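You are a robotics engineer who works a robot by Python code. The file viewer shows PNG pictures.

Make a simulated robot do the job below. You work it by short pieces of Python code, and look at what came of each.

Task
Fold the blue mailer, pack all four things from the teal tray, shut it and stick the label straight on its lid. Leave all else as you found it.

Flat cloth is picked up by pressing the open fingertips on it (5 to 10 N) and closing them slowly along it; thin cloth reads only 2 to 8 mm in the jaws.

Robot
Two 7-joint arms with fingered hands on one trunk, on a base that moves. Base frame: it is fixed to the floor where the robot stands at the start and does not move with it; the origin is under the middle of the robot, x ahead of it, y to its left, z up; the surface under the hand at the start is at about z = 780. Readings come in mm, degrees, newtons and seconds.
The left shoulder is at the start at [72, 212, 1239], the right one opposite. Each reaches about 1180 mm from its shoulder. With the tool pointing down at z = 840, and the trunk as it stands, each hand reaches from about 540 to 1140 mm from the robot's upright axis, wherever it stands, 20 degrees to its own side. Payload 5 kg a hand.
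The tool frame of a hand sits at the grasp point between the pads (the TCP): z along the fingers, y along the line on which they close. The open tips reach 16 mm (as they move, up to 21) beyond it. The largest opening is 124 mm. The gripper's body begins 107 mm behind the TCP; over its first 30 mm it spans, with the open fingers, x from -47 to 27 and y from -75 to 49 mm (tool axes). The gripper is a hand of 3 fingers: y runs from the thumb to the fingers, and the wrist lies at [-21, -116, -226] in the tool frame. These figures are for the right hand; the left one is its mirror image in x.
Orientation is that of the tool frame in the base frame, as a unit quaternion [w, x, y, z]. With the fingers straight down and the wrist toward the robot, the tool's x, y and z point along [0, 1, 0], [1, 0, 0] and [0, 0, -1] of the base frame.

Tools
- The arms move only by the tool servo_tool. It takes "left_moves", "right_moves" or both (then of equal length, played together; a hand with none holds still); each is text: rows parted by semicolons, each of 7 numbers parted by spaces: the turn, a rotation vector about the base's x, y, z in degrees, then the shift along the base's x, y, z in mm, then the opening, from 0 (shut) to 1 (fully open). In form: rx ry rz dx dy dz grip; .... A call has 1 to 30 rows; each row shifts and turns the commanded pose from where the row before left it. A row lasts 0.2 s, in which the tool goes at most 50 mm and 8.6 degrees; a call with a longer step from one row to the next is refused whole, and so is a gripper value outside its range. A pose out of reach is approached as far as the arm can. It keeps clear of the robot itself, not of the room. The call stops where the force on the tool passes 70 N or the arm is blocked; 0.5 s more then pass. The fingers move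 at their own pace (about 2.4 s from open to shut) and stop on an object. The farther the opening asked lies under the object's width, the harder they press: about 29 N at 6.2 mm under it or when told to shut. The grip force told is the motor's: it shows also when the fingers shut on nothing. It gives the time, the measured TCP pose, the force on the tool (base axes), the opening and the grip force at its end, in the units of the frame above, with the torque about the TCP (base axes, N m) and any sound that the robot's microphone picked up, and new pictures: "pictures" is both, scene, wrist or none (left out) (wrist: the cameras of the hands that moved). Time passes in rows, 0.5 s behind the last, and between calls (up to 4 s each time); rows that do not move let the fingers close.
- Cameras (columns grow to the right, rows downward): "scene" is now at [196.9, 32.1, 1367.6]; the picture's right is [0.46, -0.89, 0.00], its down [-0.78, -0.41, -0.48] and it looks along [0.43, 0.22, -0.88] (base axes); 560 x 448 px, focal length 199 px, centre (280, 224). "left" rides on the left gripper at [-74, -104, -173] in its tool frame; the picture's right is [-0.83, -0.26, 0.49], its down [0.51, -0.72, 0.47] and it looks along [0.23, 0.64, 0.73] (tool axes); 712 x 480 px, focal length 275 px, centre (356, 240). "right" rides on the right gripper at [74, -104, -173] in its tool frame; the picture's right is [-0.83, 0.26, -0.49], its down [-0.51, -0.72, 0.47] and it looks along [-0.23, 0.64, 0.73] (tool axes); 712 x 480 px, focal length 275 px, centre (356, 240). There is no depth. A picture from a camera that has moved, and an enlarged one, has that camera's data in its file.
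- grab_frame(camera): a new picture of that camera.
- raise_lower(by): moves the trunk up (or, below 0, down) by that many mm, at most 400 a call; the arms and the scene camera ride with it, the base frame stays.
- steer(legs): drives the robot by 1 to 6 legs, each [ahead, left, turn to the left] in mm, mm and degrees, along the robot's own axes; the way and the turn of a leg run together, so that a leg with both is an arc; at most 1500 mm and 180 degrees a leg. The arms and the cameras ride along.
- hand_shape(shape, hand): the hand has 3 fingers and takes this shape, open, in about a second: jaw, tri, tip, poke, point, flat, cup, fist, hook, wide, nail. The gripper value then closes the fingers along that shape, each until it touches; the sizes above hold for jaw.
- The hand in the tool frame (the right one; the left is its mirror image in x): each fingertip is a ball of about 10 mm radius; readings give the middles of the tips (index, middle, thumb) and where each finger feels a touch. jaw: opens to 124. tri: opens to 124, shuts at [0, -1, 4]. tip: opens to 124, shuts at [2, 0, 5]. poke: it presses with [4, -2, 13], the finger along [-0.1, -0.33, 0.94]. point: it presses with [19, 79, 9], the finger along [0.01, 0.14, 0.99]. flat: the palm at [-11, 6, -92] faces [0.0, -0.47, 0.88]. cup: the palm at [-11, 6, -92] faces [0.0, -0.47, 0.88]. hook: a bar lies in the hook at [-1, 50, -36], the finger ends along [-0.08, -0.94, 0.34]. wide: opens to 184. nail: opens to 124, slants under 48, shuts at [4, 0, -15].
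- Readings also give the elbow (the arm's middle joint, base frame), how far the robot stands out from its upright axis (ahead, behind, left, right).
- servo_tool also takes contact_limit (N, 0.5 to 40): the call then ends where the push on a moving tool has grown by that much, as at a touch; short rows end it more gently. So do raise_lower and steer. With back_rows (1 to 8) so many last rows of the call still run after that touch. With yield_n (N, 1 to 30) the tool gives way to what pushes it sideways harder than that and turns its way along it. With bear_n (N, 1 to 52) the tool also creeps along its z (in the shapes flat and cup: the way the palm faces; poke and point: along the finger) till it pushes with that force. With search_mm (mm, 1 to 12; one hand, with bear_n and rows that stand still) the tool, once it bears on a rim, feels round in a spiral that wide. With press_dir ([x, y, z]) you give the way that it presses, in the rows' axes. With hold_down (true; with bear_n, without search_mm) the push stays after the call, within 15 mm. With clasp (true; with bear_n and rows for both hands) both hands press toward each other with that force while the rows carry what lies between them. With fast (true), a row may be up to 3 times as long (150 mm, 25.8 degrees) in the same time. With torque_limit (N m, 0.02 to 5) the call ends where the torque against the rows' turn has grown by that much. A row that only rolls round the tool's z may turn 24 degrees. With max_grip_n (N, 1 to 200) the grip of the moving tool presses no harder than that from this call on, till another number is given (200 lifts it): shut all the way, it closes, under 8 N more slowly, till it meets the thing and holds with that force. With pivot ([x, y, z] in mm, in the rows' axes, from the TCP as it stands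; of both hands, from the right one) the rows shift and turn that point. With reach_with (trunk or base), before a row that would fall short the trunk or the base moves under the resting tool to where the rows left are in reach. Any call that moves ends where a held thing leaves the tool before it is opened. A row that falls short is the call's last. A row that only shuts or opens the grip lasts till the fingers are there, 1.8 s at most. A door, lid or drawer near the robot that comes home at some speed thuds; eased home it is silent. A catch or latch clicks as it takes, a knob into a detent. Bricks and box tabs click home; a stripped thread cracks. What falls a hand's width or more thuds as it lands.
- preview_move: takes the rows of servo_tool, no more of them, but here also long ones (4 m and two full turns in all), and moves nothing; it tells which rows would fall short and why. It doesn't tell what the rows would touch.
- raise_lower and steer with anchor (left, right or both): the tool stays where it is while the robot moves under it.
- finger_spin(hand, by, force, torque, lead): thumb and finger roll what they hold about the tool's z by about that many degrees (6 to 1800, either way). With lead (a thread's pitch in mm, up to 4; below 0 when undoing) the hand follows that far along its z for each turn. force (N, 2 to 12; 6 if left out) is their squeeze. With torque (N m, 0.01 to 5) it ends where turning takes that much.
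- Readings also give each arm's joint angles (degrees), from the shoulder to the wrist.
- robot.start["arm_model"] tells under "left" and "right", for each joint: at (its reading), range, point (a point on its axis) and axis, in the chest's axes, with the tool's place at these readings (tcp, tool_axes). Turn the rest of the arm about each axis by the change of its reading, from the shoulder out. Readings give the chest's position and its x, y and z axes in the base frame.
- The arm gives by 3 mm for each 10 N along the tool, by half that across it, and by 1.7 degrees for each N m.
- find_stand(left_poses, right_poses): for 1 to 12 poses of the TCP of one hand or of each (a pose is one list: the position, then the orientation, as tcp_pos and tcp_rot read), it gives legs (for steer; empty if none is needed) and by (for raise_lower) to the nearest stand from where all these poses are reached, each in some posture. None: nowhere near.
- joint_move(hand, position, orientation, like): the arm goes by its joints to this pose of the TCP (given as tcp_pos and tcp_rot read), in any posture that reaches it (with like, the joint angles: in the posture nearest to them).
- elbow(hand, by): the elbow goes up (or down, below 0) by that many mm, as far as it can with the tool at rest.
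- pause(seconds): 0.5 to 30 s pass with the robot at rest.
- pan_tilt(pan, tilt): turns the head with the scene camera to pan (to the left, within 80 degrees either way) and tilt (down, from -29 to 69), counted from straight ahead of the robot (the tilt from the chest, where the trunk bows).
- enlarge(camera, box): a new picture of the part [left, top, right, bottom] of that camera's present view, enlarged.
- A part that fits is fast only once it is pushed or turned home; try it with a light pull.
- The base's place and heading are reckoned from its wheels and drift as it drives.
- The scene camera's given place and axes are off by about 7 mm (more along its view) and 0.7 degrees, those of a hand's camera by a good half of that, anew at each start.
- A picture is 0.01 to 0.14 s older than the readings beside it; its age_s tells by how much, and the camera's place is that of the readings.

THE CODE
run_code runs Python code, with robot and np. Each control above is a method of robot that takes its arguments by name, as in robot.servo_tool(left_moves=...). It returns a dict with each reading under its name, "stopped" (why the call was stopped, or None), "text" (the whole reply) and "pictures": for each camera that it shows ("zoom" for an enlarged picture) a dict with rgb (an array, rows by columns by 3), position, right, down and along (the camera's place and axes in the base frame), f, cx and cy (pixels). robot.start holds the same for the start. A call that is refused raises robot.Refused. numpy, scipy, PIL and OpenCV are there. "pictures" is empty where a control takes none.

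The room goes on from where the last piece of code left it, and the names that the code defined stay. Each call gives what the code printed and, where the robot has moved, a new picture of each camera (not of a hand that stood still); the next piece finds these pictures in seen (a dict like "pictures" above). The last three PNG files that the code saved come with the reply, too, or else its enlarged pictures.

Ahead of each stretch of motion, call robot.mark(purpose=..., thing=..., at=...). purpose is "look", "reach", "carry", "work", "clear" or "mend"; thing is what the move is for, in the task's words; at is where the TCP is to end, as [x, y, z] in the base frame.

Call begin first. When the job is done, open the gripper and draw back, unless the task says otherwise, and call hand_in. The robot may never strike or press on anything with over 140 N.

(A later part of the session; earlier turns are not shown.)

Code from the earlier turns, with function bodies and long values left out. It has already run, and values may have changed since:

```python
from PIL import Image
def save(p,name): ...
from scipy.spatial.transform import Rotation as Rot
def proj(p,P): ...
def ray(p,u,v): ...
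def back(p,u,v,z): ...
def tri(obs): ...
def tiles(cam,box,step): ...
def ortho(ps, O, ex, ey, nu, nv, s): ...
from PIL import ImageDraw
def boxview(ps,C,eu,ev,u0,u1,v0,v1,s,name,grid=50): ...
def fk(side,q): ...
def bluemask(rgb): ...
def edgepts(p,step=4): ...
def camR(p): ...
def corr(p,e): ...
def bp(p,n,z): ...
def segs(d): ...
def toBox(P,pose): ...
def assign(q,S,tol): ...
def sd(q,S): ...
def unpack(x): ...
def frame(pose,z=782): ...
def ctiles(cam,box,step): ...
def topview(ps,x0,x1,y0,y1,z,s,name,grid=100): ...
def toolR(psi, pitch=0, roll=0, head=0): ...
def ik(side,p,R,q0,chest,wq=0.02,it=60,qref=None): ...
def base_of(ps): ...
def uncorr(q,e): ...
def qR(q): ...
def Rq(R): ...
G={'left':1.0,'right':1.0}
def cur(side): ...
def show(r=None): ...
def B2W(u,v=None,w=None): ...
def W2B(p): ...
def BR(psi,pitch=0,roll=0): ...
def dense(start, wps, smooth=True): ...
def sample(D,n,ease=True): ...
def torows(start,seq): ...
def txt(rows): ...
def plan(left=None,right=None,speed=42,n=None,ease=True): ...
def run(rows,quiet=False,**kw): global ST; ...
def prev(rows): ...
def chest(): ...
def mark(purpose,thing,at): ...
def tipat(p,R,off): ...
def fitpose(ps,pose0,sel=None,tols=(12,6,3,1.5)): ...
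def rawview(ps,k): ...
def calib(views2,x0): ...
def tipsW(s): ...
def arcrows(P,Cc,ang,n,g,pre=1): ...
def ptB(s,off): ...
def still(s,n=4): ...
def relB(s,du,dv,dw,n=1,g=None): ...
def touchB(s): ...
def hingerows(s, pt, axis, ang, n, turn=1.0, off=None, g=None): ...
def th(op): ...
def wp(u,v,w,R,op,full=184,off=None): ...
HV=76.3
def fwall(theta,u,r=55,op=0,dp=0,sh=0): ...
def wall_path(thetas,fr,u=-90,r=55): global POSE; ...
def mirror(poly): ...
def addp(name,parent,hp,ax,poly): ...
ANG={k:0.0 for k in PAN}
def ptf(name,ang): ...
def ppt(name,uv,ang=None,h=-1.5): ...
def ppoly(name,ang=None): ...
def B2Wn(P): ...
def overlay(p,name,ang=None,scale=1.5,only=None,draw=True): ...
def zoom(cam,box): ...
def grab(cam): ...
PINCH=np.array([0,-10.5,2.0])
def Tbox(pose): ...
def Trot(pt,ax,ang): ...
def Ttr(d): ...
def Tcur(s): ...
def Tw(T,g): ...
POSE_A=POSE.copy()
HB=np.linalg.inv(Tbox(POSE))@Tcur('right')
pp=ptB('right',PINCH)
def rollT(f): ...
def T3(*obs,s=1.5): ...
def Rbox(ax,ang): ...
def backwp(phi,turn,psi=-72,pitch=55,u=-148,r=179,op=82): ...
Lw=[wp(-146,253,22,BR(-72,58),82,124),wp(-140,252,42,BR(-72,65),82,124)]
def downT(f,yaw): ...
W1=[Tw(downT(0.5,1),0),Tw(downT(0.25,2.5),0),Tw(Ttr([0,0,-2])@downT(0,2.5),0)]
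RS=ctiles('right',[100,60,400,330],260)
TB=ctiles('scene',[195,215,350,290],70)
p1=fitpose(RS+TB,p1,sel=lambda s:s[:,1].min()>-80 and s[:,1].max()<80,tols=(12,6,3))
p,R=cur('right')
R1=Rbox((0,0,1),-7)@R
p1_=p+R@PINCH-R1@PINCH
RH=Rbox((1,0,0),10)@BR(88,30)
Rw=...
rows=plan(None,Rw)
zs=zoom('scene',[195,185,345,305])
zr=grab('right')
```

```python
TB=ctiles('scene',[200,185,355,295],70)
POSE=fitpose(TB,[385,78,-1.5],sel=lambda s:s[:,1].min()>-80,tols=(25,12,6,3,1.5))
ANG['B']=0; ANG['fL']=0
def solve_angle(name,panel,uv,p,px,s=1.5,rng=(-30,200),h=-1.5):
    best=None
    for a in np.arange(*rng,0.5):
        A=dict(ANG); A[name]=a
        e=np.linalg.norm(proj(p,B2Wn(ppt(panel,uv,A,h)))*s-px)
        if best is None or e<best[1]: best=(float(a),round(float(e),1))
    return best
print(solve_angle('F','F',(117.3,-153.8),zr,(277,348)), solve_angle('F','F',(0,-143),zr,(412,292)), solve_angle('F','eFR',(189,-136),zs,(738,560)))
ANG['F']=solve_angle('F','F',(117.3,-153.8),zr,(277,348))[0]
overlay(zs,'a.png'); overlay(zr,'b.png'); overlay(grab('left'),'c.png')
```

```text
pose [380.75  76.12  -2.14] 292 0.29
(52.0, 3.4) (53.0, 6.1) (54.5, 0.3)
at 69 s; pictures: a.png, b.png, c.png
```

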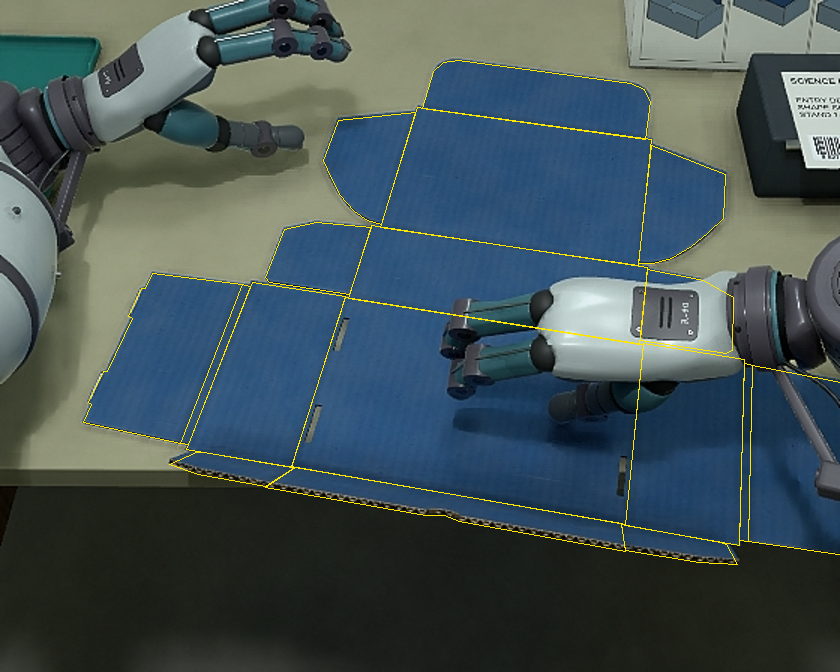

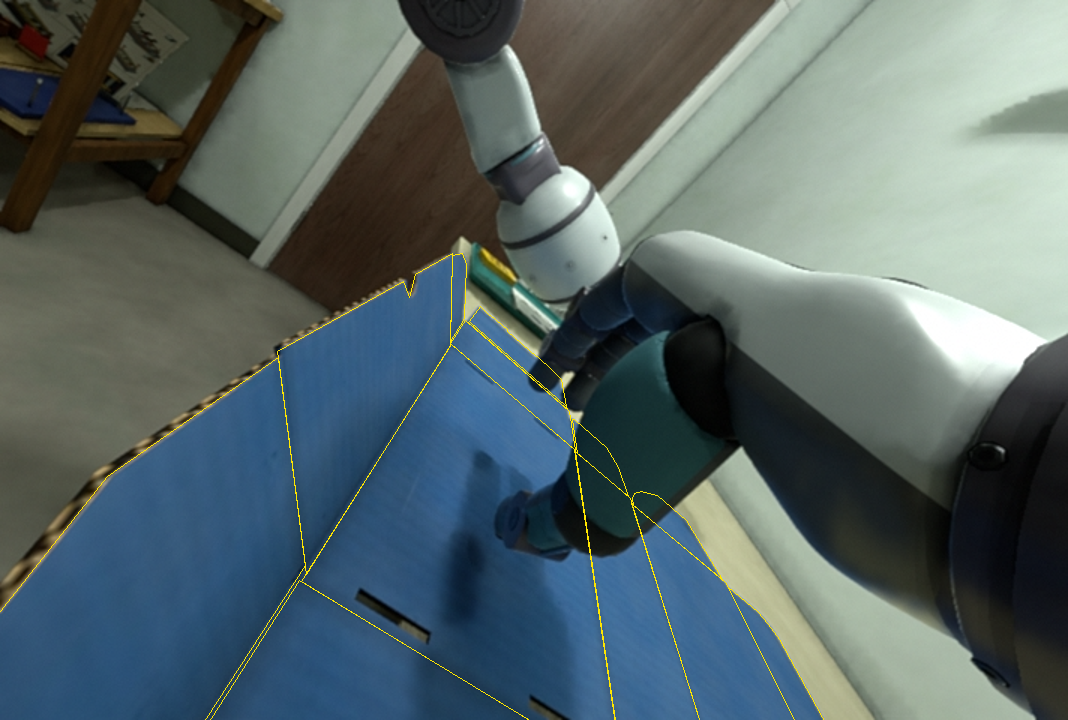

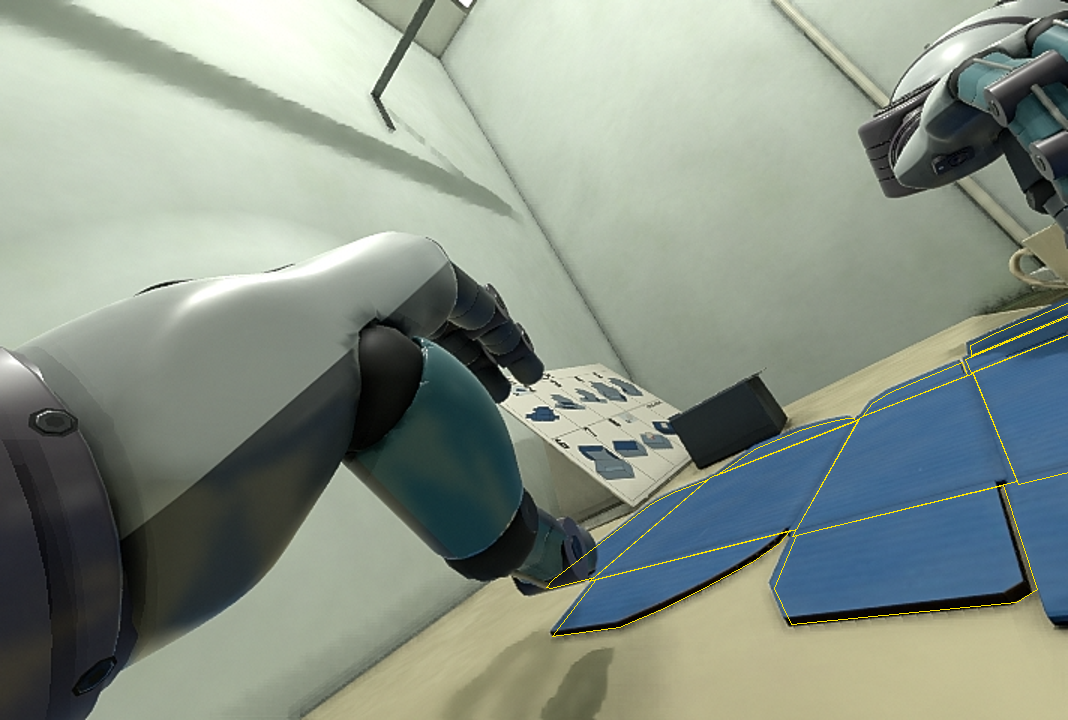

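```python
ANG['F']=53
mark('mend','back wall of the blue mailer',cur('left')[0])
ST=robot.hand_shape(shape='flat',hand='left'); G['left']=1; show()
def handview(s,ps,name,plane='yz',off=0):
    p,R=cur(s)
    if plane=='yz': img=ortho(ps,p+R@np.array([off,-200,-300]),R[:,1],R[:,2],760,680,0.5)
    im=Image.fromarray(img); d_=ImageDraw.Draw(im)
    for y in range(-200,181,50):
        for z in range(-300,41,50):
            i,j=(y+200)*2,(z+300)*2; d_.line([i-3,j,i+3,j],fill='red'); d_.line([i,j-3,i,j+3],fill='red')
    for t in ST[s+'_fingertips']:
        i,j=(t[1]+200)*2,(t[2]+300)*2; d_.ellipse([i-18,j-18,i+18,j+18],outline='yellow')
    im.save(name)
zs=zoom('scene',[170,155,280,243]); handview('left',[zs],'a.png'); overlay(zs,'b.png',draw=False)
```

```text
t 70.3 stopped: None
  left [602.1 248.2 871.8] box [-180.2  214.8   88.8] F [0.3, 0.3, -0.5] T [-0.02, 0.0, 0.0] open 118.9 0.0 q [52, 12, -3, 36, 116, -84, -107] elb [109, 357, 1010]
  right [362.8  43.2 834. ] box [ 33.6 -16.7  51. ] F [-0.4, 0.3, -0.3] T [0.04, 0.06, -0.02] open 61.9 0.0 q [50, 51, -68, 104, 120, -28, -86] elb [120, -518, 1095]
   | left_fingertips: [[-15.1, 112.3, -23.0], [16.3, 123.4, -16.4], [-60.2, 63.7, -53.9]]
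   | right_fingertips: [[8.4, 39.5, 5.3], [-15.9, 40.0, 5.2], [0.6, -41.6, 4.0]]
at 70 s; pictures: scene, left, a.png, b.png
```

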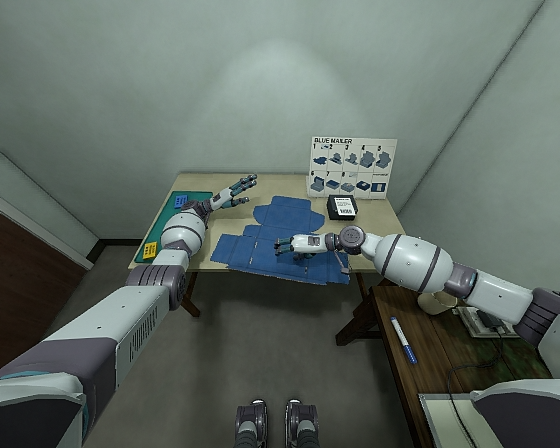

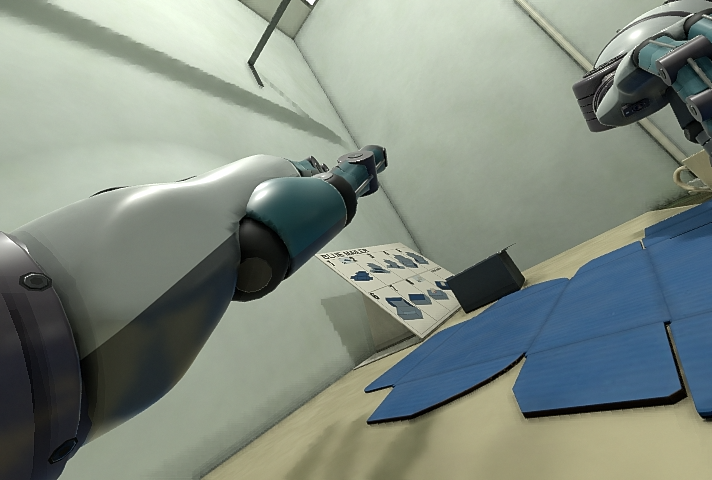

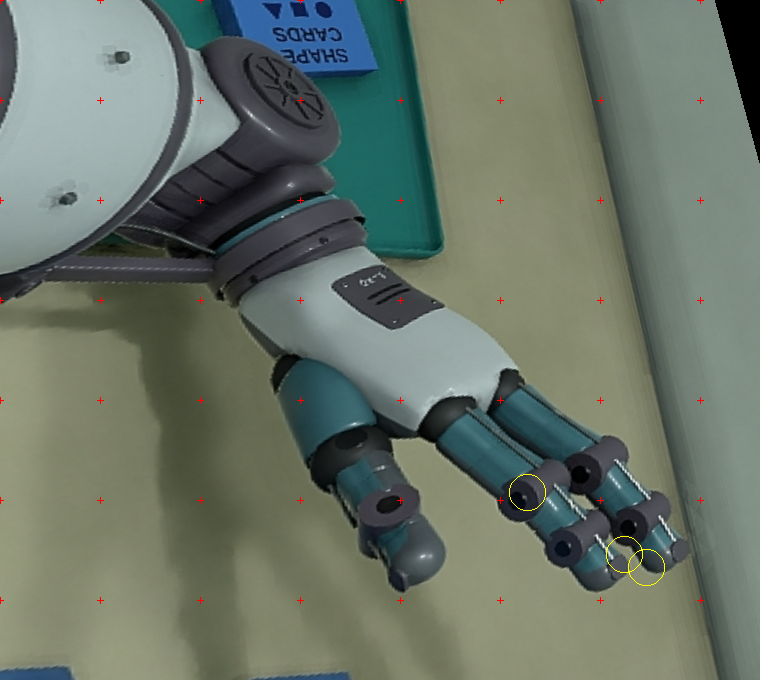

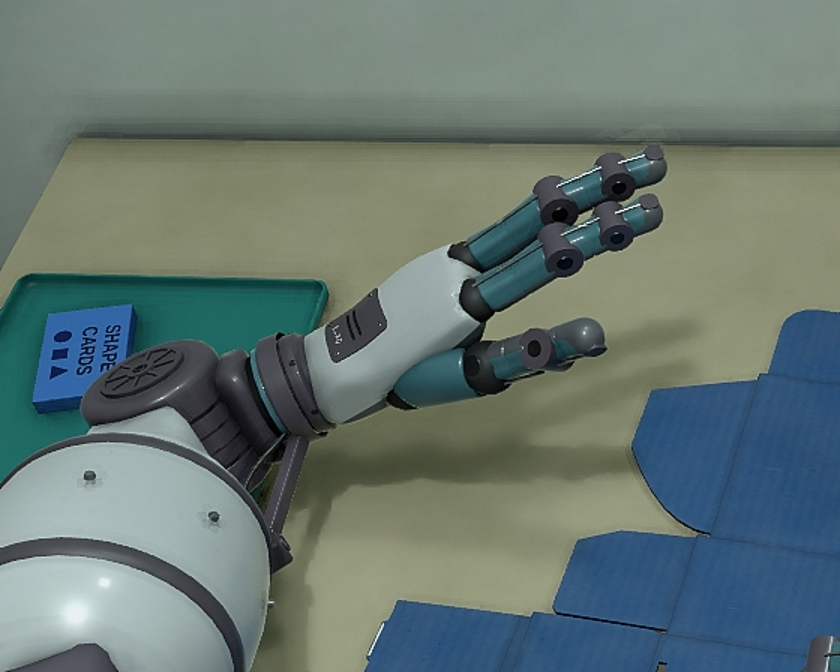

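```python
FT=np.array([-60.2,63.7,-53.9]); FI=np.array([-15.1,112.3,-23.0]); FM=np.array([16.3,123.4,-16.4])
def fw(theta,u,r,op,roll=-25):
    t=np.radians(theta); R=BR(0,90-theta,roll)
    return (tipat(B2W(u,-HV-r*np.cos(t),-1.5+r*np.sin(t)),R,[-3,0,3]),R,op/184)
print(W2B(B2W(0,0,0)+fw(53,-70,52,50)[1]@np.array([-21,-116,-226])).round())
Rw=[wp(60,-20,85,Rbox((1,0,0),8)@BR(75,28),62),(B2W(-10,-110,125),BR(35,32,-15),55/184),fw(53,-70,100,50),fw(53,-70,53,50)]
POSE_C=POSE.copy(); POSE_N=np.array([387,86,8.5])
POSE=POSE_N
def flatwp(u,v,w,psi=-87,pitch=20,turn=0): R=Rbox((1,0,0),turn)@BR(psi,pitch); return (tipat(B2W(u,v,w),R,FT),R,1)
def flatarc(phi,r=56,u=-100,**k):
    f=np.radians(phi); return flatwp(u,76.3+r*np.cos(f)+11*np.sin(f),-1.5+r*np.sin(f)-11*np.cos(f),**k)
Lw=[flatwp(-265,135,70,psi=-80,pitch=30),flatwp(-270,133,32)]
Lall=Lw+[flatwp(-100,131,26)]+[flatarc(a) for a in (45,70,90,120,150)]
q=ST['left_joint angles']
for p,R,g in Lall:
    q,err,pts=ik('left',p,R,q,chest()); print(q.round(),round(err,1),'elb',pts[3].round(),'wr',W2B(pts[5]).round(),'cam',W2B(p+R@np.array([-74,-104,-173])).round(),'mid',W2B(p+R@FM).round())
POSE=POSE_C
q=ST['right_joint angles']
for p,R,g in Rw:
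    q,err,pts=ik('right',p,R,q,chest()); print(q.round(),round(err,1),'elb',pts[3].round(),'wr',pts[5].round())
prev(plan(Lw,Rw))
```

```text
[ -76. -221.  101.]
[  57.   26.  -21.   32.  101.  -86. -105.] 0.1 elb [  99.  457. 1061.] wr [-517.  173.  129.] cam [-464.   86.   89.] mid [-209.  223.   67.]
[  68.   21.  -29.   13.   94.  -88. -116.] 0.1 elb [ 161.  428. 1113.] wr [-501.  202.  132.] cam [-467.  109.   87.] mid [-205.  213.   17.]
[ 56.  18. -29.  42.  91. -77. -96.] 0.0 elb [ 113.  395. 1032.] wr [-331.  200.  126.] cam [-297.  107.   81.] mid [-35. 211.  11.]
[ 54.  19. -29.  45.  91. -77. -95.] 0.0 elb [ 102.  401. 1025.] wr [-331.  193.  130.] cam [-297.  100.   85.] mid [-35. 204.  15.]
[ 51.  22. -29.  54.  91. -77. -90.] 0.0 elb [  77.  418. 1013.] wr [-331.  175.  147.] cam [-297.   82.  102.] mid [-35. 186.  33.]
[ 48.  24. -28.  60.  91. -76. -87.] 0.0 elb [  55.  430. 1004.] wr [-331.  157.  154.] cam [-297.   63.  109.] mid [-35. 167.  40.]
[ 44.  26. -28.  66.  91. -75. -84.] 0.0 elb [ 24. 442. 991.] wr [-331.  127.  152.] cam [-297.   34.  107.] mid [-35. 138.  38.]
[ 41.  27. -28.  69.  91. -74. -84.] 0.0 elb [  1. 445. 980.] wr [-331.  103.  136.] cam [-297.    9.   91.] mid [-35. 113.  21.]
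[  90.   53. -119.  117.  121.   13.  -62.] 0.0 elb [ 217. -520. 1265.] wr [ 305. -154. 1031.]
[  87.   26. -129.  134.  160.  100.  -78.] 0.0 elb [ 308. -327. 1208.] wr [  69.    4. 1036.]
[  31.    6.  -79.  106.  117.  115. -119.] 0.1 elb [  23. -199.  899.] wr [ 28. 239. 963.]
[  34.    7.  -79.  101.  122.  113. -112.] 0.0 elb [  43. -204.  906.] wr [ 57. 238. 926.]
18 rows: every row is in reach
left fingertips at the last pose, as now bent (base frame): [[533.0, 325.0, 803.0], [566.0, 319.0, 801.0], [478.0, 372.0, 815.0]]
right fingertips at the last pose, as now bent (base frame): [[312.0, 159.0, 843.0], [305.0, 137.0, 852.0], [243.0, 154.0, 798.0]]
at 70 s; pictures: scene
```

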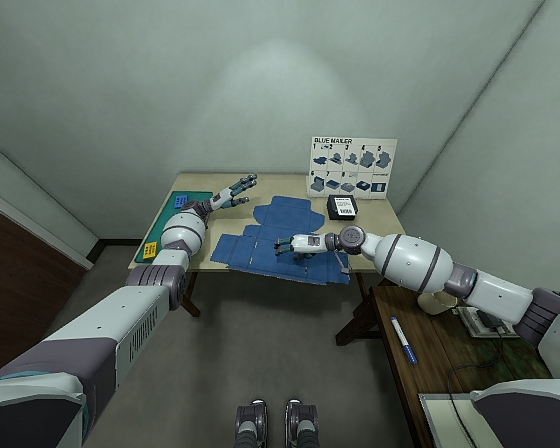

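```python
def simpath(s,rows,q=None,every=2):
    q=np.array(ST[s+'_joint angles']) if q is None else q; p,R=cur(s)
    for i,r in enumerate(rows):
        p=p+r[3:6]; R=Rot.from_rotvec(np.radians(r[:3])).as_matrix()@R
        q,err,pts=ik(s,p,R,q,chest())
        if i%every==0 or i==len(rows)-1: print(i,q.round().astype(int).tolist(),round(err,1),'elb',pts[3].round().astype(int).tolist(),'wr',pts[5].round().astype(int).tolist())
Rw=[wp(62,-18,80,Rbox((1,0,0),5)@BR(78,18),62),(B2W(10,-70,120),BR(45,10,8),55/184),(B2W(-50,-125,105),BR(12,25,20),52/184),fw(53,-70,90,50,25),fw(53,-70,53,50,25)]
POSE=POSE_N; Lw=[flatwp(-262,125,75,psi=-72,pitch=30)]; POSE=POSE_C
rows=plan(Lw,Rw); simpath('right',rows['right']); prev(rows)
```

```text
0 [55, 52, -75, 106, 115, -22, -76] 0.1 elb [137, -526, 1121] wr [356, -163, 990]
2 [73, 54, -93, 114, 62, -16, -7] 0.1 elb [186, -525, 1192] wr [332, -132, 1049]
4 [60, 53, -78, 121, 41, -31, 20] 0.1 elb [154, -525, 1142] wr [294, -111, 1071]
6 [53, 50, -70, 126, 30, -45, 38] 0.0 elb [137, -515, 1106] wr [256, -89, 1088]
8 [46, 47, -66, 130, 17, -55, 53] 0.0 elb [114, -498, 1065] wr [210, -66, 1089]
10 [35, 41, -63, 132, -5, -60, 67] 0.0 elb [61, -470, 1003] wr [149, -39, 1059]
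12 [24, 34, -62, 132, -26, -64, 77] 0.0 elb [-5, -426, 947] wr [90, -1, 1027]
14 [15, 27, -62, 124, -52, -61, 89] 0.0 elb [-74, -387, 913] wr [44, 37, 957]
16 [15, 26, -61, 117, -58, -58, 96] 0.0 elb [-76, -377, 909] wr [59, 45, 913]
17 rows: every row is in reach
left fingertips at the last pose, as now bent (base frame): [[537.0, 331.0, 856.0], [571.0, 334.0, 856.0], [471.0, 364.0, 858.0]]
right fingertips at the last pose, as now bent (base frame): [[306.0, 162.0, 851.0], [311.0, 139.0, 843.0], [242.0, 155.0, 800.0]]
at 70 s; pictures: scene
```

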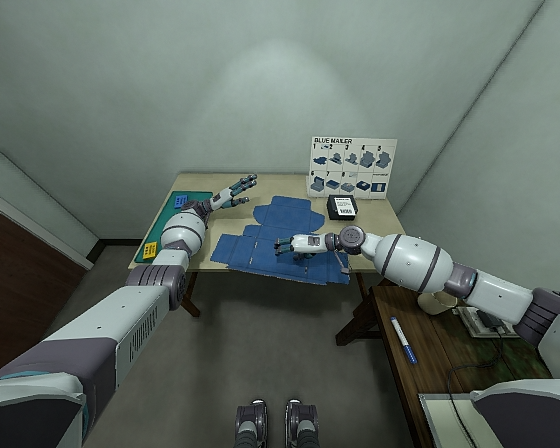

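```python
mark('mend','front wall of the blue mailer',Rw[-1][0])
run(rows); touchB('right'); print(W2B(tipsW('right')).round(1))
zs=zoom('scene',[195,185,345,305]); overlay(zs,'a.png')
zr=grab('right'); overlay(zr,'b.png')
```

```text
t 74.4 stopped: None
  left [511.  414.6 779.8] box [-343.1  117.5   -3.2] F [-0.6, -1.4, 0.6] T [0.01, 0.02, 0.01] open 118.9 0.1 q [46, 29, -15, 50, 101, -78, -94] elb [25, 474, 1012]
  right [273.6 150.3 829.3] box [ -70.1 -109.8   46.3] F [0.1, -0.1, 0.4] T [0.02, 0.04, 0.02] open 50.4 0.0 q [9, 22, -54, 118, -59, -51, 90] elb [-129, -358, 899]
   | left_fingertips: [[-16.0, 117.8, -29.9], [16.3, 130.7, -23.9], [-51.3, 69.3, -57.9]]
   | right_fingertips: [[9.1, 35.5, 4.4], [-16.6, 34.9, 4.9], [-0.7, -36.9, 4.0]]
   | left joints allow a turn about the tool's z of: [80.0, -260.0]
   | right joints allow a turn about the tool's z of: [40.0, -160.0]
right touch None
[[ -80.3  -81.5   67.6]
 [ -57.2  -75.1   58.3]
 [ -71.1 -136.8   20.8]]
at 74 s; pictures: scene, right, left, a.png, b.png
```

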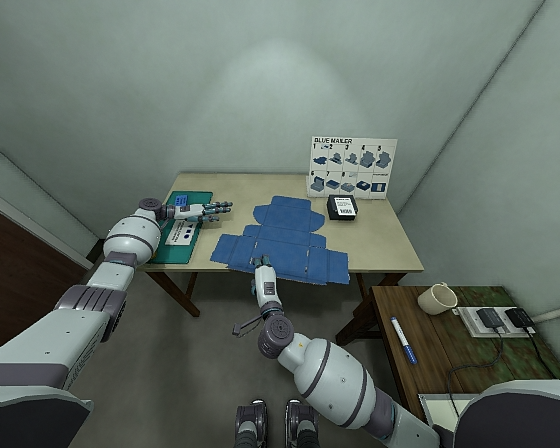

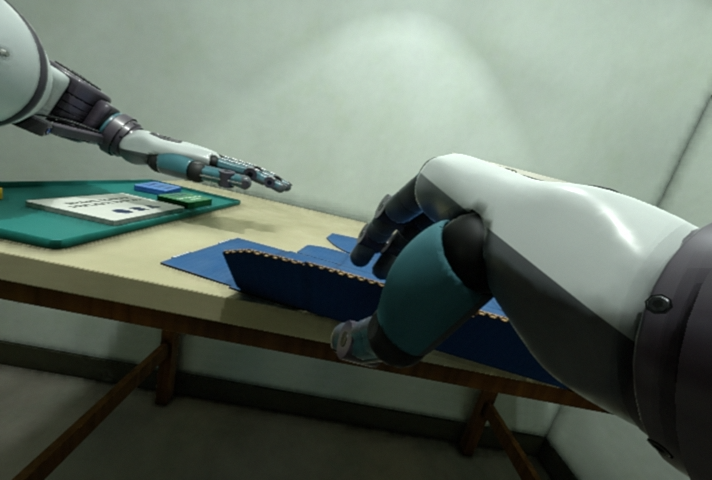

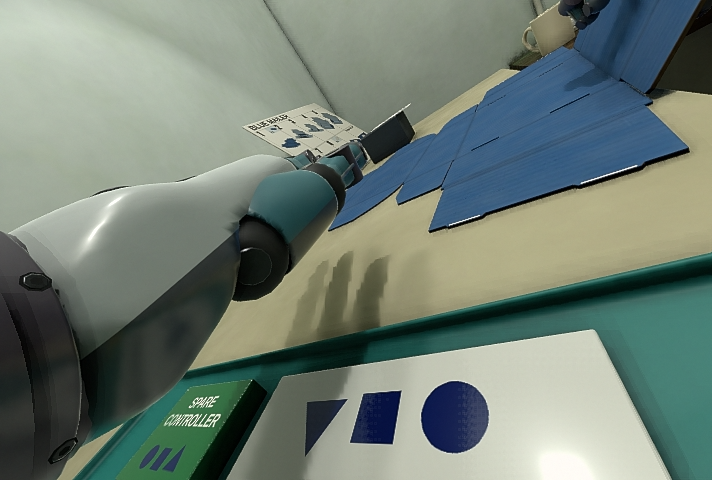

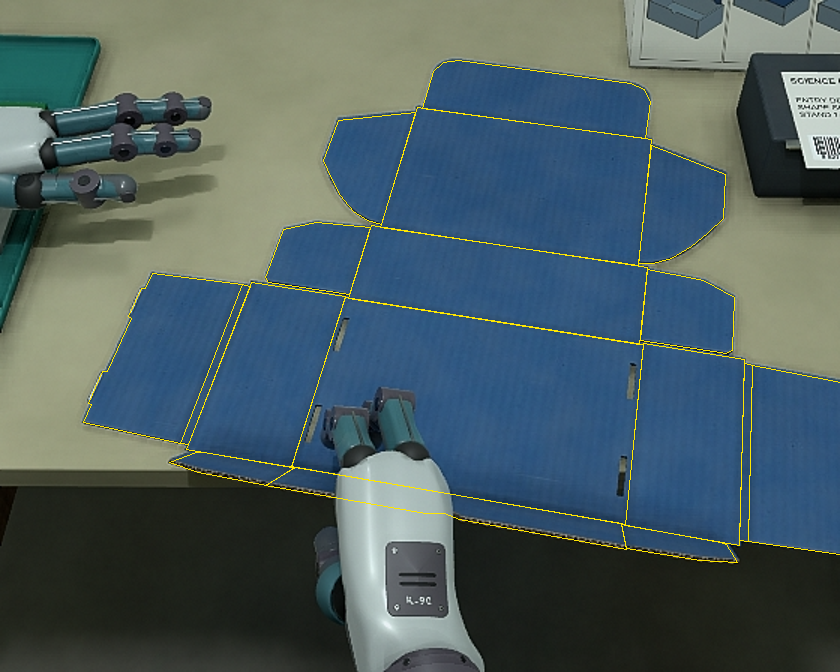

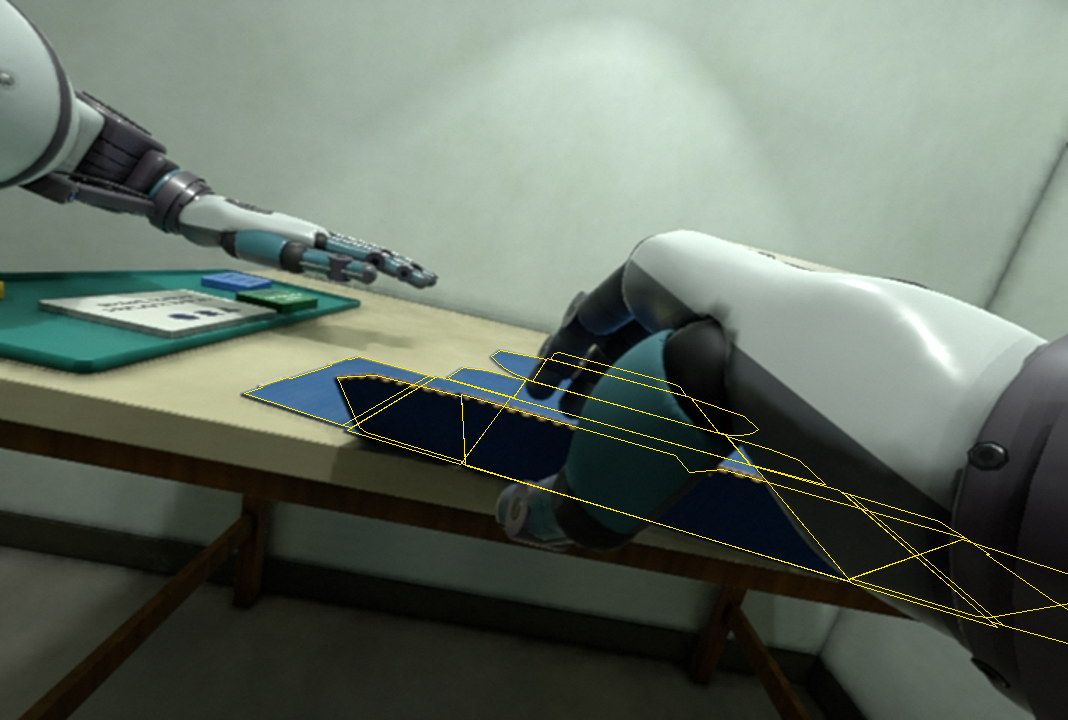

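```python
FI,FM,FT=[np.array(t,float) for t in ST['left_fingertips']]
mark('work','blue mailer',cur('right')[0]+[0,0,75])
run({'right':relB('right',0,0,0,1,g=0)}); touchB('right')
HB=np.linalg.inv(Tbox(POSE_C))@Tcur('right')
ft=np.array(ST['right_fingertips']); PINCH=(ft[2]+(ft[0]+ft[1])/2)/2; pp=ptB('right',PINCH); print(PINCH,pp)
def liftT(f,yawf,extra=0):
    P=POSE_C+yawf*(POSE_N-POSE_C)
    return Tbox(P)@Ttr([0,0,3])@Trot(pp,[0,0,1],extra)@Trot([290,0,-3],[0,1,0],12*f)@Trot([0,-76.3,-1.5],[-1,0,0],-8*f)@HB
W1=[Tw(liftT(0,.5,2),0),Tw(liftT(.1,1,4),0),Tw(liftT(.55,1,2),0),Tw(liftT(1,1,0.5),0)]
rows=plan(None,W1,speed=20); prev(rows)
run(rows); touchB('right')
POSE=POSE_N.copy()
zs=zoom('scene',[195,185,345,305]); overlay(zs,'a.png')
zr=grab('right'); overlay(zr,'b.png',draw=False); zl=grab('left'); overlay(zl,'c.png',draw=False)
```

```text
t 76.7 stopped: None
  left [511.  414.5 779.9] box [-343.   117.5   -3.1] F [0.1, 0.2, -0.1] T [-0.01, 0.0, -0.04] open 118.9 0.1 q [46, 29, -15, 50, 101, -78, -94] elb [25, 474, 1012]
  right [273.1 150.3 829.1] box [ -70.1 -110.3   46.1] F [-0.7, 0.6, 0.7] T [0.02, -0.02, -0.02] open 0.0 29.5 q [9, 22, -54, 118, -59, -51, 90] elb [-129, -358, 899]
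   | left_mean force: [0.07, -0.02, 0.05]
   | left_fingertips: [[-16.0, 117.8, -29.9], [16.3, 130.7, -23.9], [-51.3, 69.3, -57.9]]
   | right_mean force: [-0.02, -0.09, 0.3]
   | right_fingertips: [[7.9, 6.1, 5.6], [-16.1, 7.7, 3.7], [-0.2, -10.9, 3.0]]
   | right_touch: [[7.8, 0.2, 5.5], [-15.5, -0.5, 4.3], [-0.1, -3.5, 2.9]]
   | right joints allow a turn about the tool's z of: [40.0, -160.0]
right touch [[7.8, 0.2, 5.5], [-15.5, -0.5, 4.3], [-0.1, -3.5, 2.9]]
   -> [ -79.5 -109.2   44.8]
   -> [ -57.9 -104.4   37.5]
   -> [ -71.2 -111.5   41.9]
[-2.15  -2.     3.825] [ -69.76918233 -109.29855273   41.40409529]
10 rows: every row is in reach
right fingertips at the last pose, as now bent (base frame): [[268.0, 132.0, 905.0], [278.0, 114.0, 895.0], [258.0, 126.0, 890.0]]
t 79.3 stopped: None
  left [511.1 414.4 780.1] box [-342.9  117.6   -2.9] F [-0.3, -0.3, -0.1] T [0.0, -0.02, 0.0] open 118.9 0.1 q [46, 29, -15, 50, 101, -78, -94] elb [25, 474, 1012]
  right [263.8 123.4 899.9] box [ -42.9 -118.6  116.9] F [0.0, 0.9, -0.5] T [-0.08, 0.0, -0.01] open 0.0 29.0 q [5, 30, -48, 124, -67, -34, 107] elb [-141, -425, 924]
   | left_fingertips: [[-16.0, 117.8, -29.9], [16.3, 130.7, -23.9], [-51.3, 69.3, -57.9]]
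   | right_fingertips: [[5.3, 6.9, 5.1], [-14.4, 6.3, 4.0], [0.0, -9.6, 2.8]]
   | right_touch: [[4.6, -0.5, 3.6], [-15.6, -0.6, 2.8], [-0.5, -2.7, 4.4]]
   | right joints allow a turn about the tool's z of: [60.0, -300.0]
right touch [[4.6, -0.5, 3.6], [-15.6, -0.6, 2.8], [-0.5, -2.7, 4.4]]
   -> [ -48.7 -119.2  116.8]
   -> [ -33.  -110.5  107.5]
   -> [ -45.4 -118.1  112.4]
at 79 s; pictures: scene, right, a.png, b.png, c.png
```

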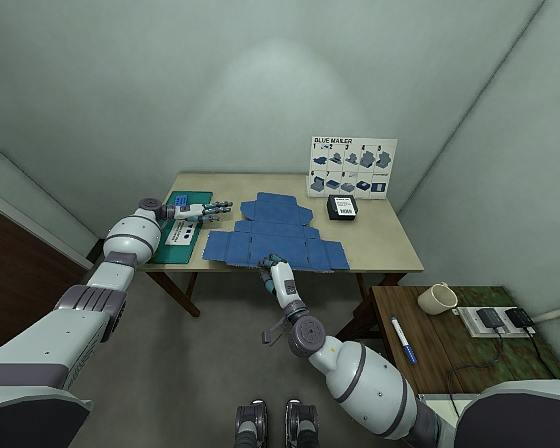

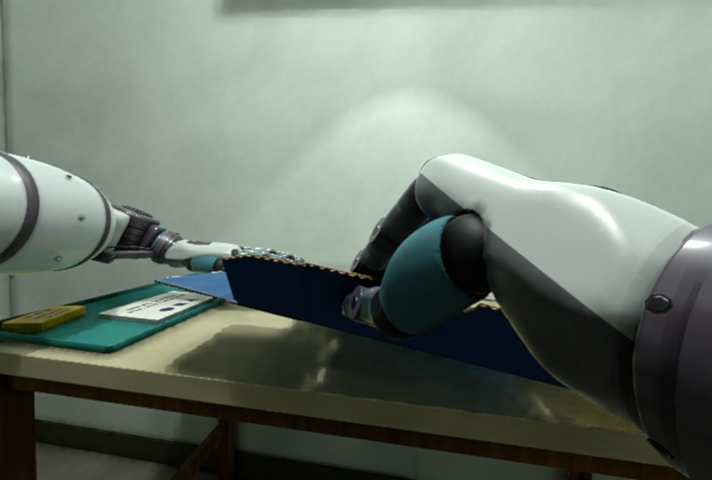

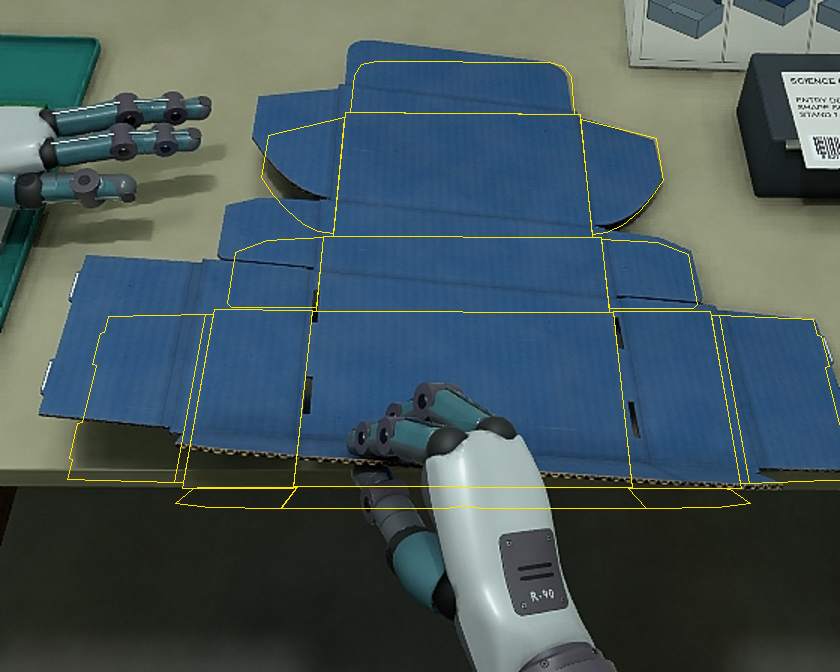

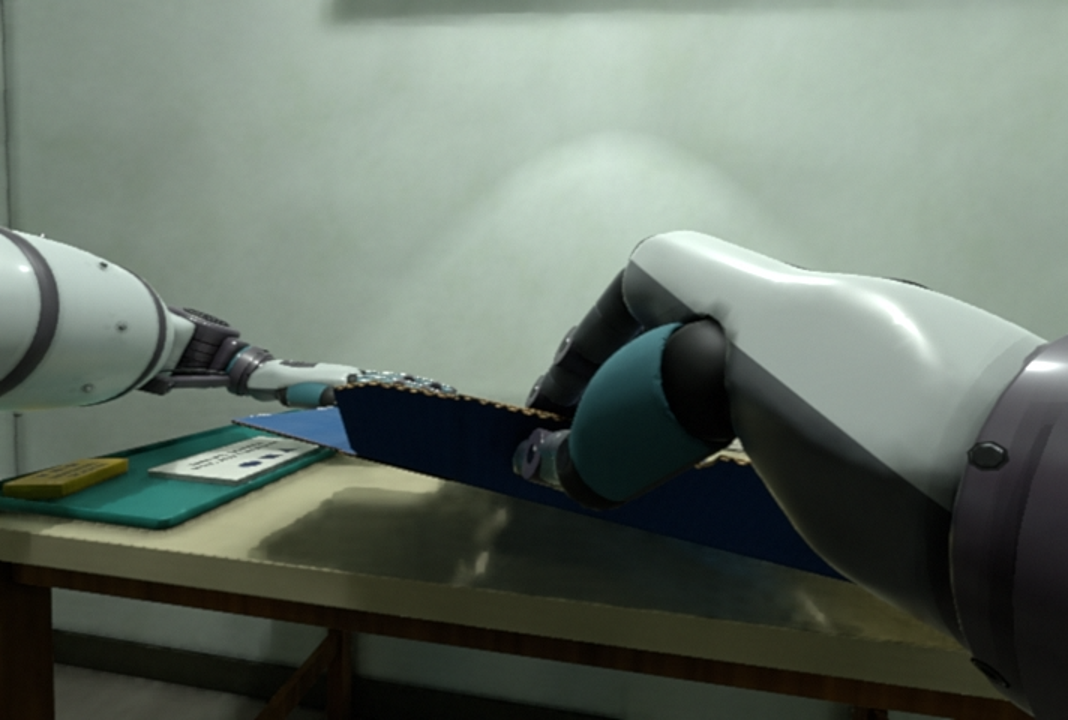

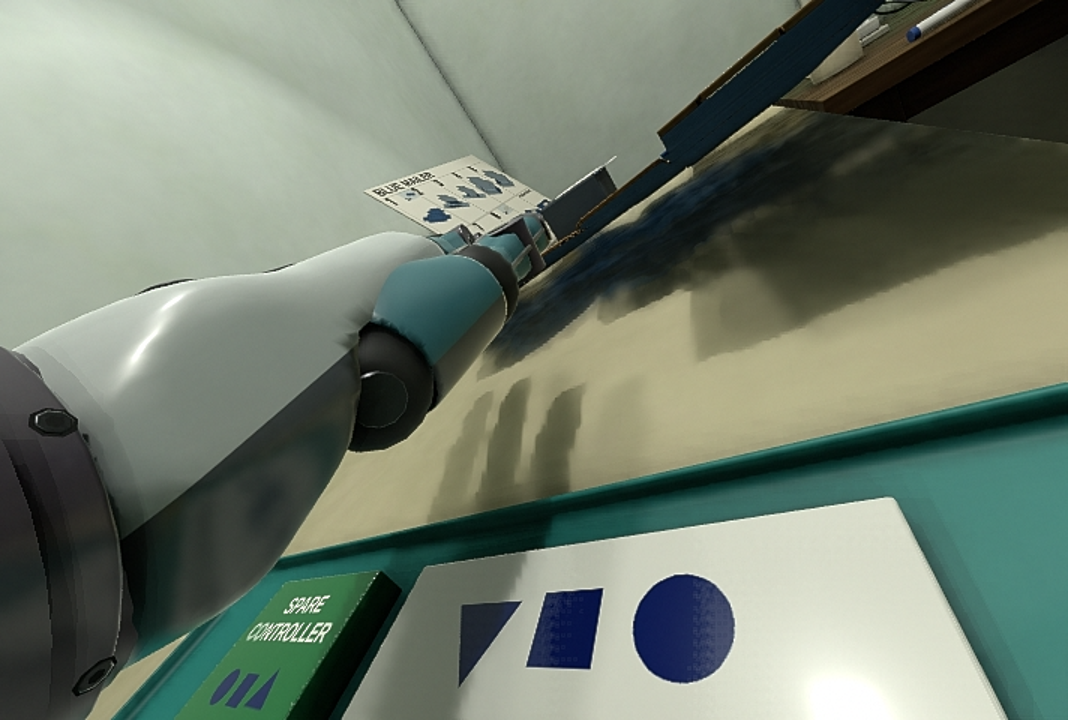

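```python
def rayB(p,px,py,ax,val,s=1.5):
    d=ray(p,px/s,py/s); a=W2B(p['position']); b=W2B(p['position']+d)-a; t=(val-a[ax])/b[ax]; return (a+t*b).round(1)
print('side back',T3((zs,88,256),(zl,657,134)),rayB(zs,88,256,1,68))
print('ear tip top',rayB(zs,225,205,1,134),'ear tip bottom',rayB(zs,218,256,1,82))
print('flap A',rayB(zs,258,96,1,269),'flap B',rayB(zs,252,134,1,217))
print('wall top L',rayB(zs,320,199,1,151),'wall root L',rayB(zs,313,267,1,75),'lid far L',rayB(zs,338,85,1,300),'lid far R',rayB(zs,580,114,1,300))
print(W2B(tipsW('left')).round())
```

```text
side back (array([-273.3,   62.1,   87. ]), array([0.5, 0.5])) [-276.6   68.    78.6]
ear tip top [-188.1  134.    60.7] ear tip bottom [-186.    82.    61.7]
flap A [-179.5  269.    50.8] flap B [-177.6  217.    56.3]
wall top L [-115.9  151.    49.2] wall root L [-114.1   75.    57.6] lid far L [-113.2  300.    35.8] lid far R [108.6 300.    1.5]
[[-219.  183.   82.]
 [-215.  218.   83.]
 [-261.  132.   82.]]
at 79 s; pictures: none, as the robot has not moved
```

```python
Lw=[flatwp(-258,122,32,psi=-76,pitch=23),flatwp(-200,128,19,psi=-84,pitch=22),flatwp(-95,133,18,psi=-89,pitch=22)]
rows=plan(Lw,None,speed=28); prev(rows)
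mark('reach','back wall of the blue mailer',Lw[-1][0])
run(rows); touchB('left'); print(W2B(tipsW('left')).round(1))
zs=zoom('scene',[195,185,345,305]); overlay(zs,'a.png')
```

```text
9 rows: every row is in reach
left fingertips at the last pose, as now bent (base frame): [[549.0, 152.0, 793.0], [583.0, 143.0, 792.0], [506.0, 201.0, 800.0]]
t 81.5 stopped: None
  left [550.3 250.7 720.6] box [-138.8  185.9  -62.4] F [-0.2, -0.4, -0.6] T [0.01, 0.01, -0.01] open 118.9 0.1 q [57, 16, -27, 35, 91, -80, -102] elb [128, 376, 1035]
  right [263.6 122.8 900.7] box [ -54.6 -116.6  117.7] F [0.0, 0.5, 0.2] T [0.02, 0.05, -0.06] open 0.0 29.2 q [5, 30, -48, 124, -68, -34, 108] elb [-143, -424, 924]
   | left_fingertips: [[-16.0, 117.8, -29.9], [16.3, 130.7, -23.9], [-51.3, 69.3, -57.9]]
   | right_fingertips: [[7.7, 6.5, 5.1], [-15.2, 6.6, 4.8], [0.0, -9.6, 2.8]]
   | right_touch: [[9.0, -1.2, 3.9], [-15.4, -0.2, 3.5], [-0.3, -1.9, 4.0]]
   | left joints allow a turn about the tool's z of: [10.0, -240.0]
left touch None
[[-40.3 171.7   9.2]
 [-26.6 204.2   8.4]
 [-95.1 135.5  17.3]]
at 82 s; pictures: scene, left, a.png
```

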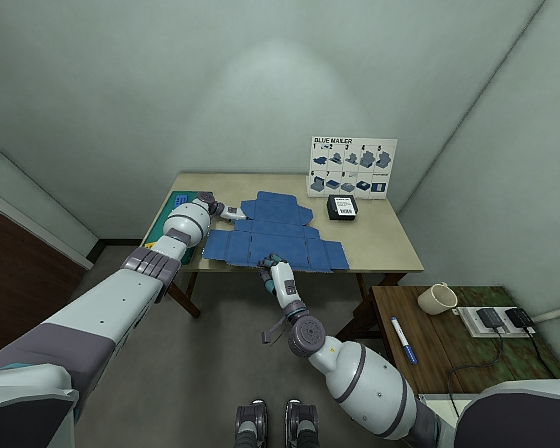

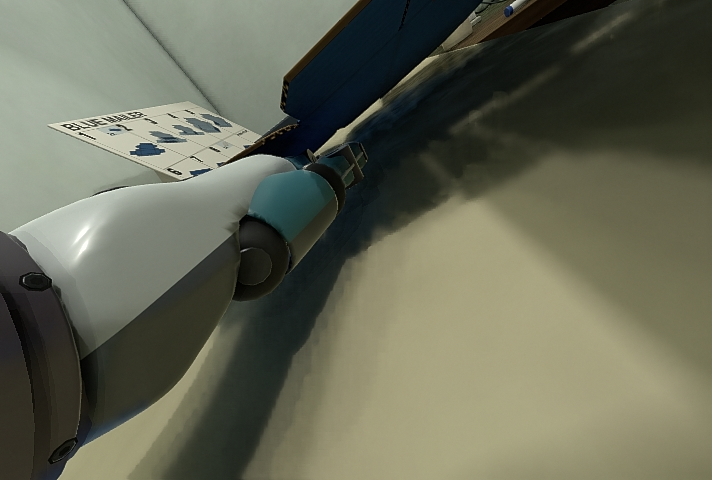

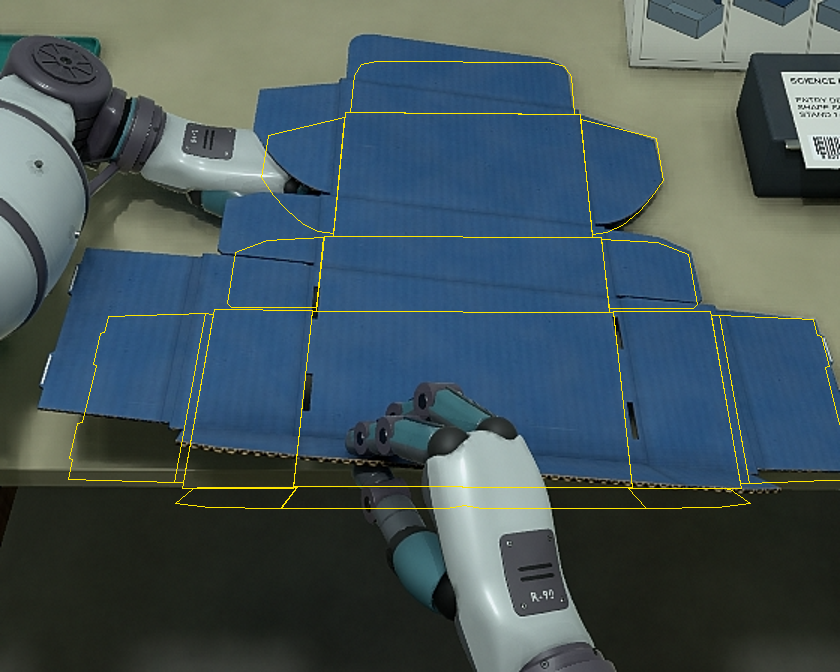

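```python
def lowT(f): return Tbox(POSE_N)@Ttr([0,0,1])@Trot([290,0,-3],[0,1,0],12*f)@Trot([0,-76.3,-1.5],[-1,0,0],-7)@HB
mark('carry','blue mailer',Tw(lowT(0),0)[0])
run(plan(None,[Tw(lowT(.5),0),Tw(lowT(0),0)],n=5),quiet=True)
mark('clear','front wall of the blue mailer',cur('right')[0]+[-30,0,30])
run({'right':relB('right',0,0,0,1,g=40/184)})
zs=zoom('scene',[195,185,345,305]); overlay(zs,'b.png')
p,R=cur('right')
Rw=[(p-42*R[:,2],R,42/184),(B2W(-20,-105,125),BR(25,18,15),40/184),(B2W(15,-40,115),BR(60,12,5),35/184),wp(45,0,70,BR(82,18),30),wp(45,0,42,BR(85,20),30)]
rows=plan(None,Rw); simpath('right',rows['right'],every=3)
mark('reach','base of the blue mailer',Rw[-1][0])
run(rows); touchB('left'); print(W2B(tipsW('right')).round(1))
zs=zoom('scene',[195,185,345,305]); overlay(zs,'a.png')
```

```text
t 84.8 stopped: None
  left [549.4 252.7 720.3] box [-140.9  185.3  -62.7] F [0.7, -0.4, -1.2] T [-0.04, 0.0, 0.0] open 118.9 0.0 q [57, 16, -27, 35, 91, -80, -102] elb [126, 379, 1039]
  right [261.1 139.4 822.6] box [ -71.4 -116.6   39.6] F [-0.6, -1.0, -0.2] T [0.02, 0.01, 0.01] open 39.3 0.1 q [7, 28, -52, 117, -68, -36, 98] elb [-132, -404, 914]
   | left_mean force: [-0.17, -0.23, -0.47]
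   | left_fingertips: [[-16.0, 117.8, -29.9], [16.3, 130.7, -23.9], [-51.3, 69.3, -57.9]]
   | right_mean force: [0.06, -0.04, 0.12]
   | right_fingertips: [[8.2, 29.3, 5.5], [-14.6, 29.9, 4.5], [-0.3, -31.2, 3.1]]
   | right joints allow a turn about the tool's z of: [50.0, -150.0]
0 [5, 30, -52, 120, -67, -37, 97] 0.0 elb [-141, -419, 924] wr [49, -20, 900]
3 [21, 41, -58, 131, -24, -45, 73] 0.0 elb [-23, -483, 978] wr [106, -60, 1001]
6 [43, 49, -65, 131, 14, -47, 56] 0.0 elb [97, -510, 1064] wr [198, -79, 1076]
9 [63, 52, -79, 122, 42, -35, 28] 0.0 elb [165, -518, 1146] wr [289, -97, 1087]
12 [78, 50, -95, 110, 86, -23, -22] 0.0 elb [215, -499, 1206] wr [373, -109, 1067]
15 [68, 46, -85, 98, 116, -32, -67] 0.0 elb [205, -478, 1151] wr [425, -120, 1010]
t 88.5 stopped: None
  left [549.8 252.7 720.8] box [-140.8  185.7  -62.2] F [0.5, -0.1, -0.1] T [0.0, 0.05, -0.02] open 118.9 0.1 q [57, 16, -27, 35, 91, -80, -102] elb [126, 376, 1036]
  right [392.8  63.6 840. ] box [23.   2.4 57. ] F [-0.3, 0.1, -0.4] T [0.02, 0.02, 0.0] open 30.3 0.2 q [67, 46, -82, 98, 114, -34, -66] elb [198, -480, 1140]
   | left_fingertips: [[-16.0, 117.8, -29.9], [16.3, 130.7, -23.9], [-51.3, 69.3, -57.9]]
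   | right_fingertips: [[7.8, 24.7, 4.7], [-14.9, 24.8, 4.9], [0.2, -25.4, 3.1]]
   | right joints allow a turn about the tool's z of: [20.0, -150.0]
left touch None
[[-2.4 -3.2 61.2]
 [-0.5 19.4 61.1]
 [45.6  0.2 45.2]]
at 88 s; pictures: scene, right, b.png, a.png
```

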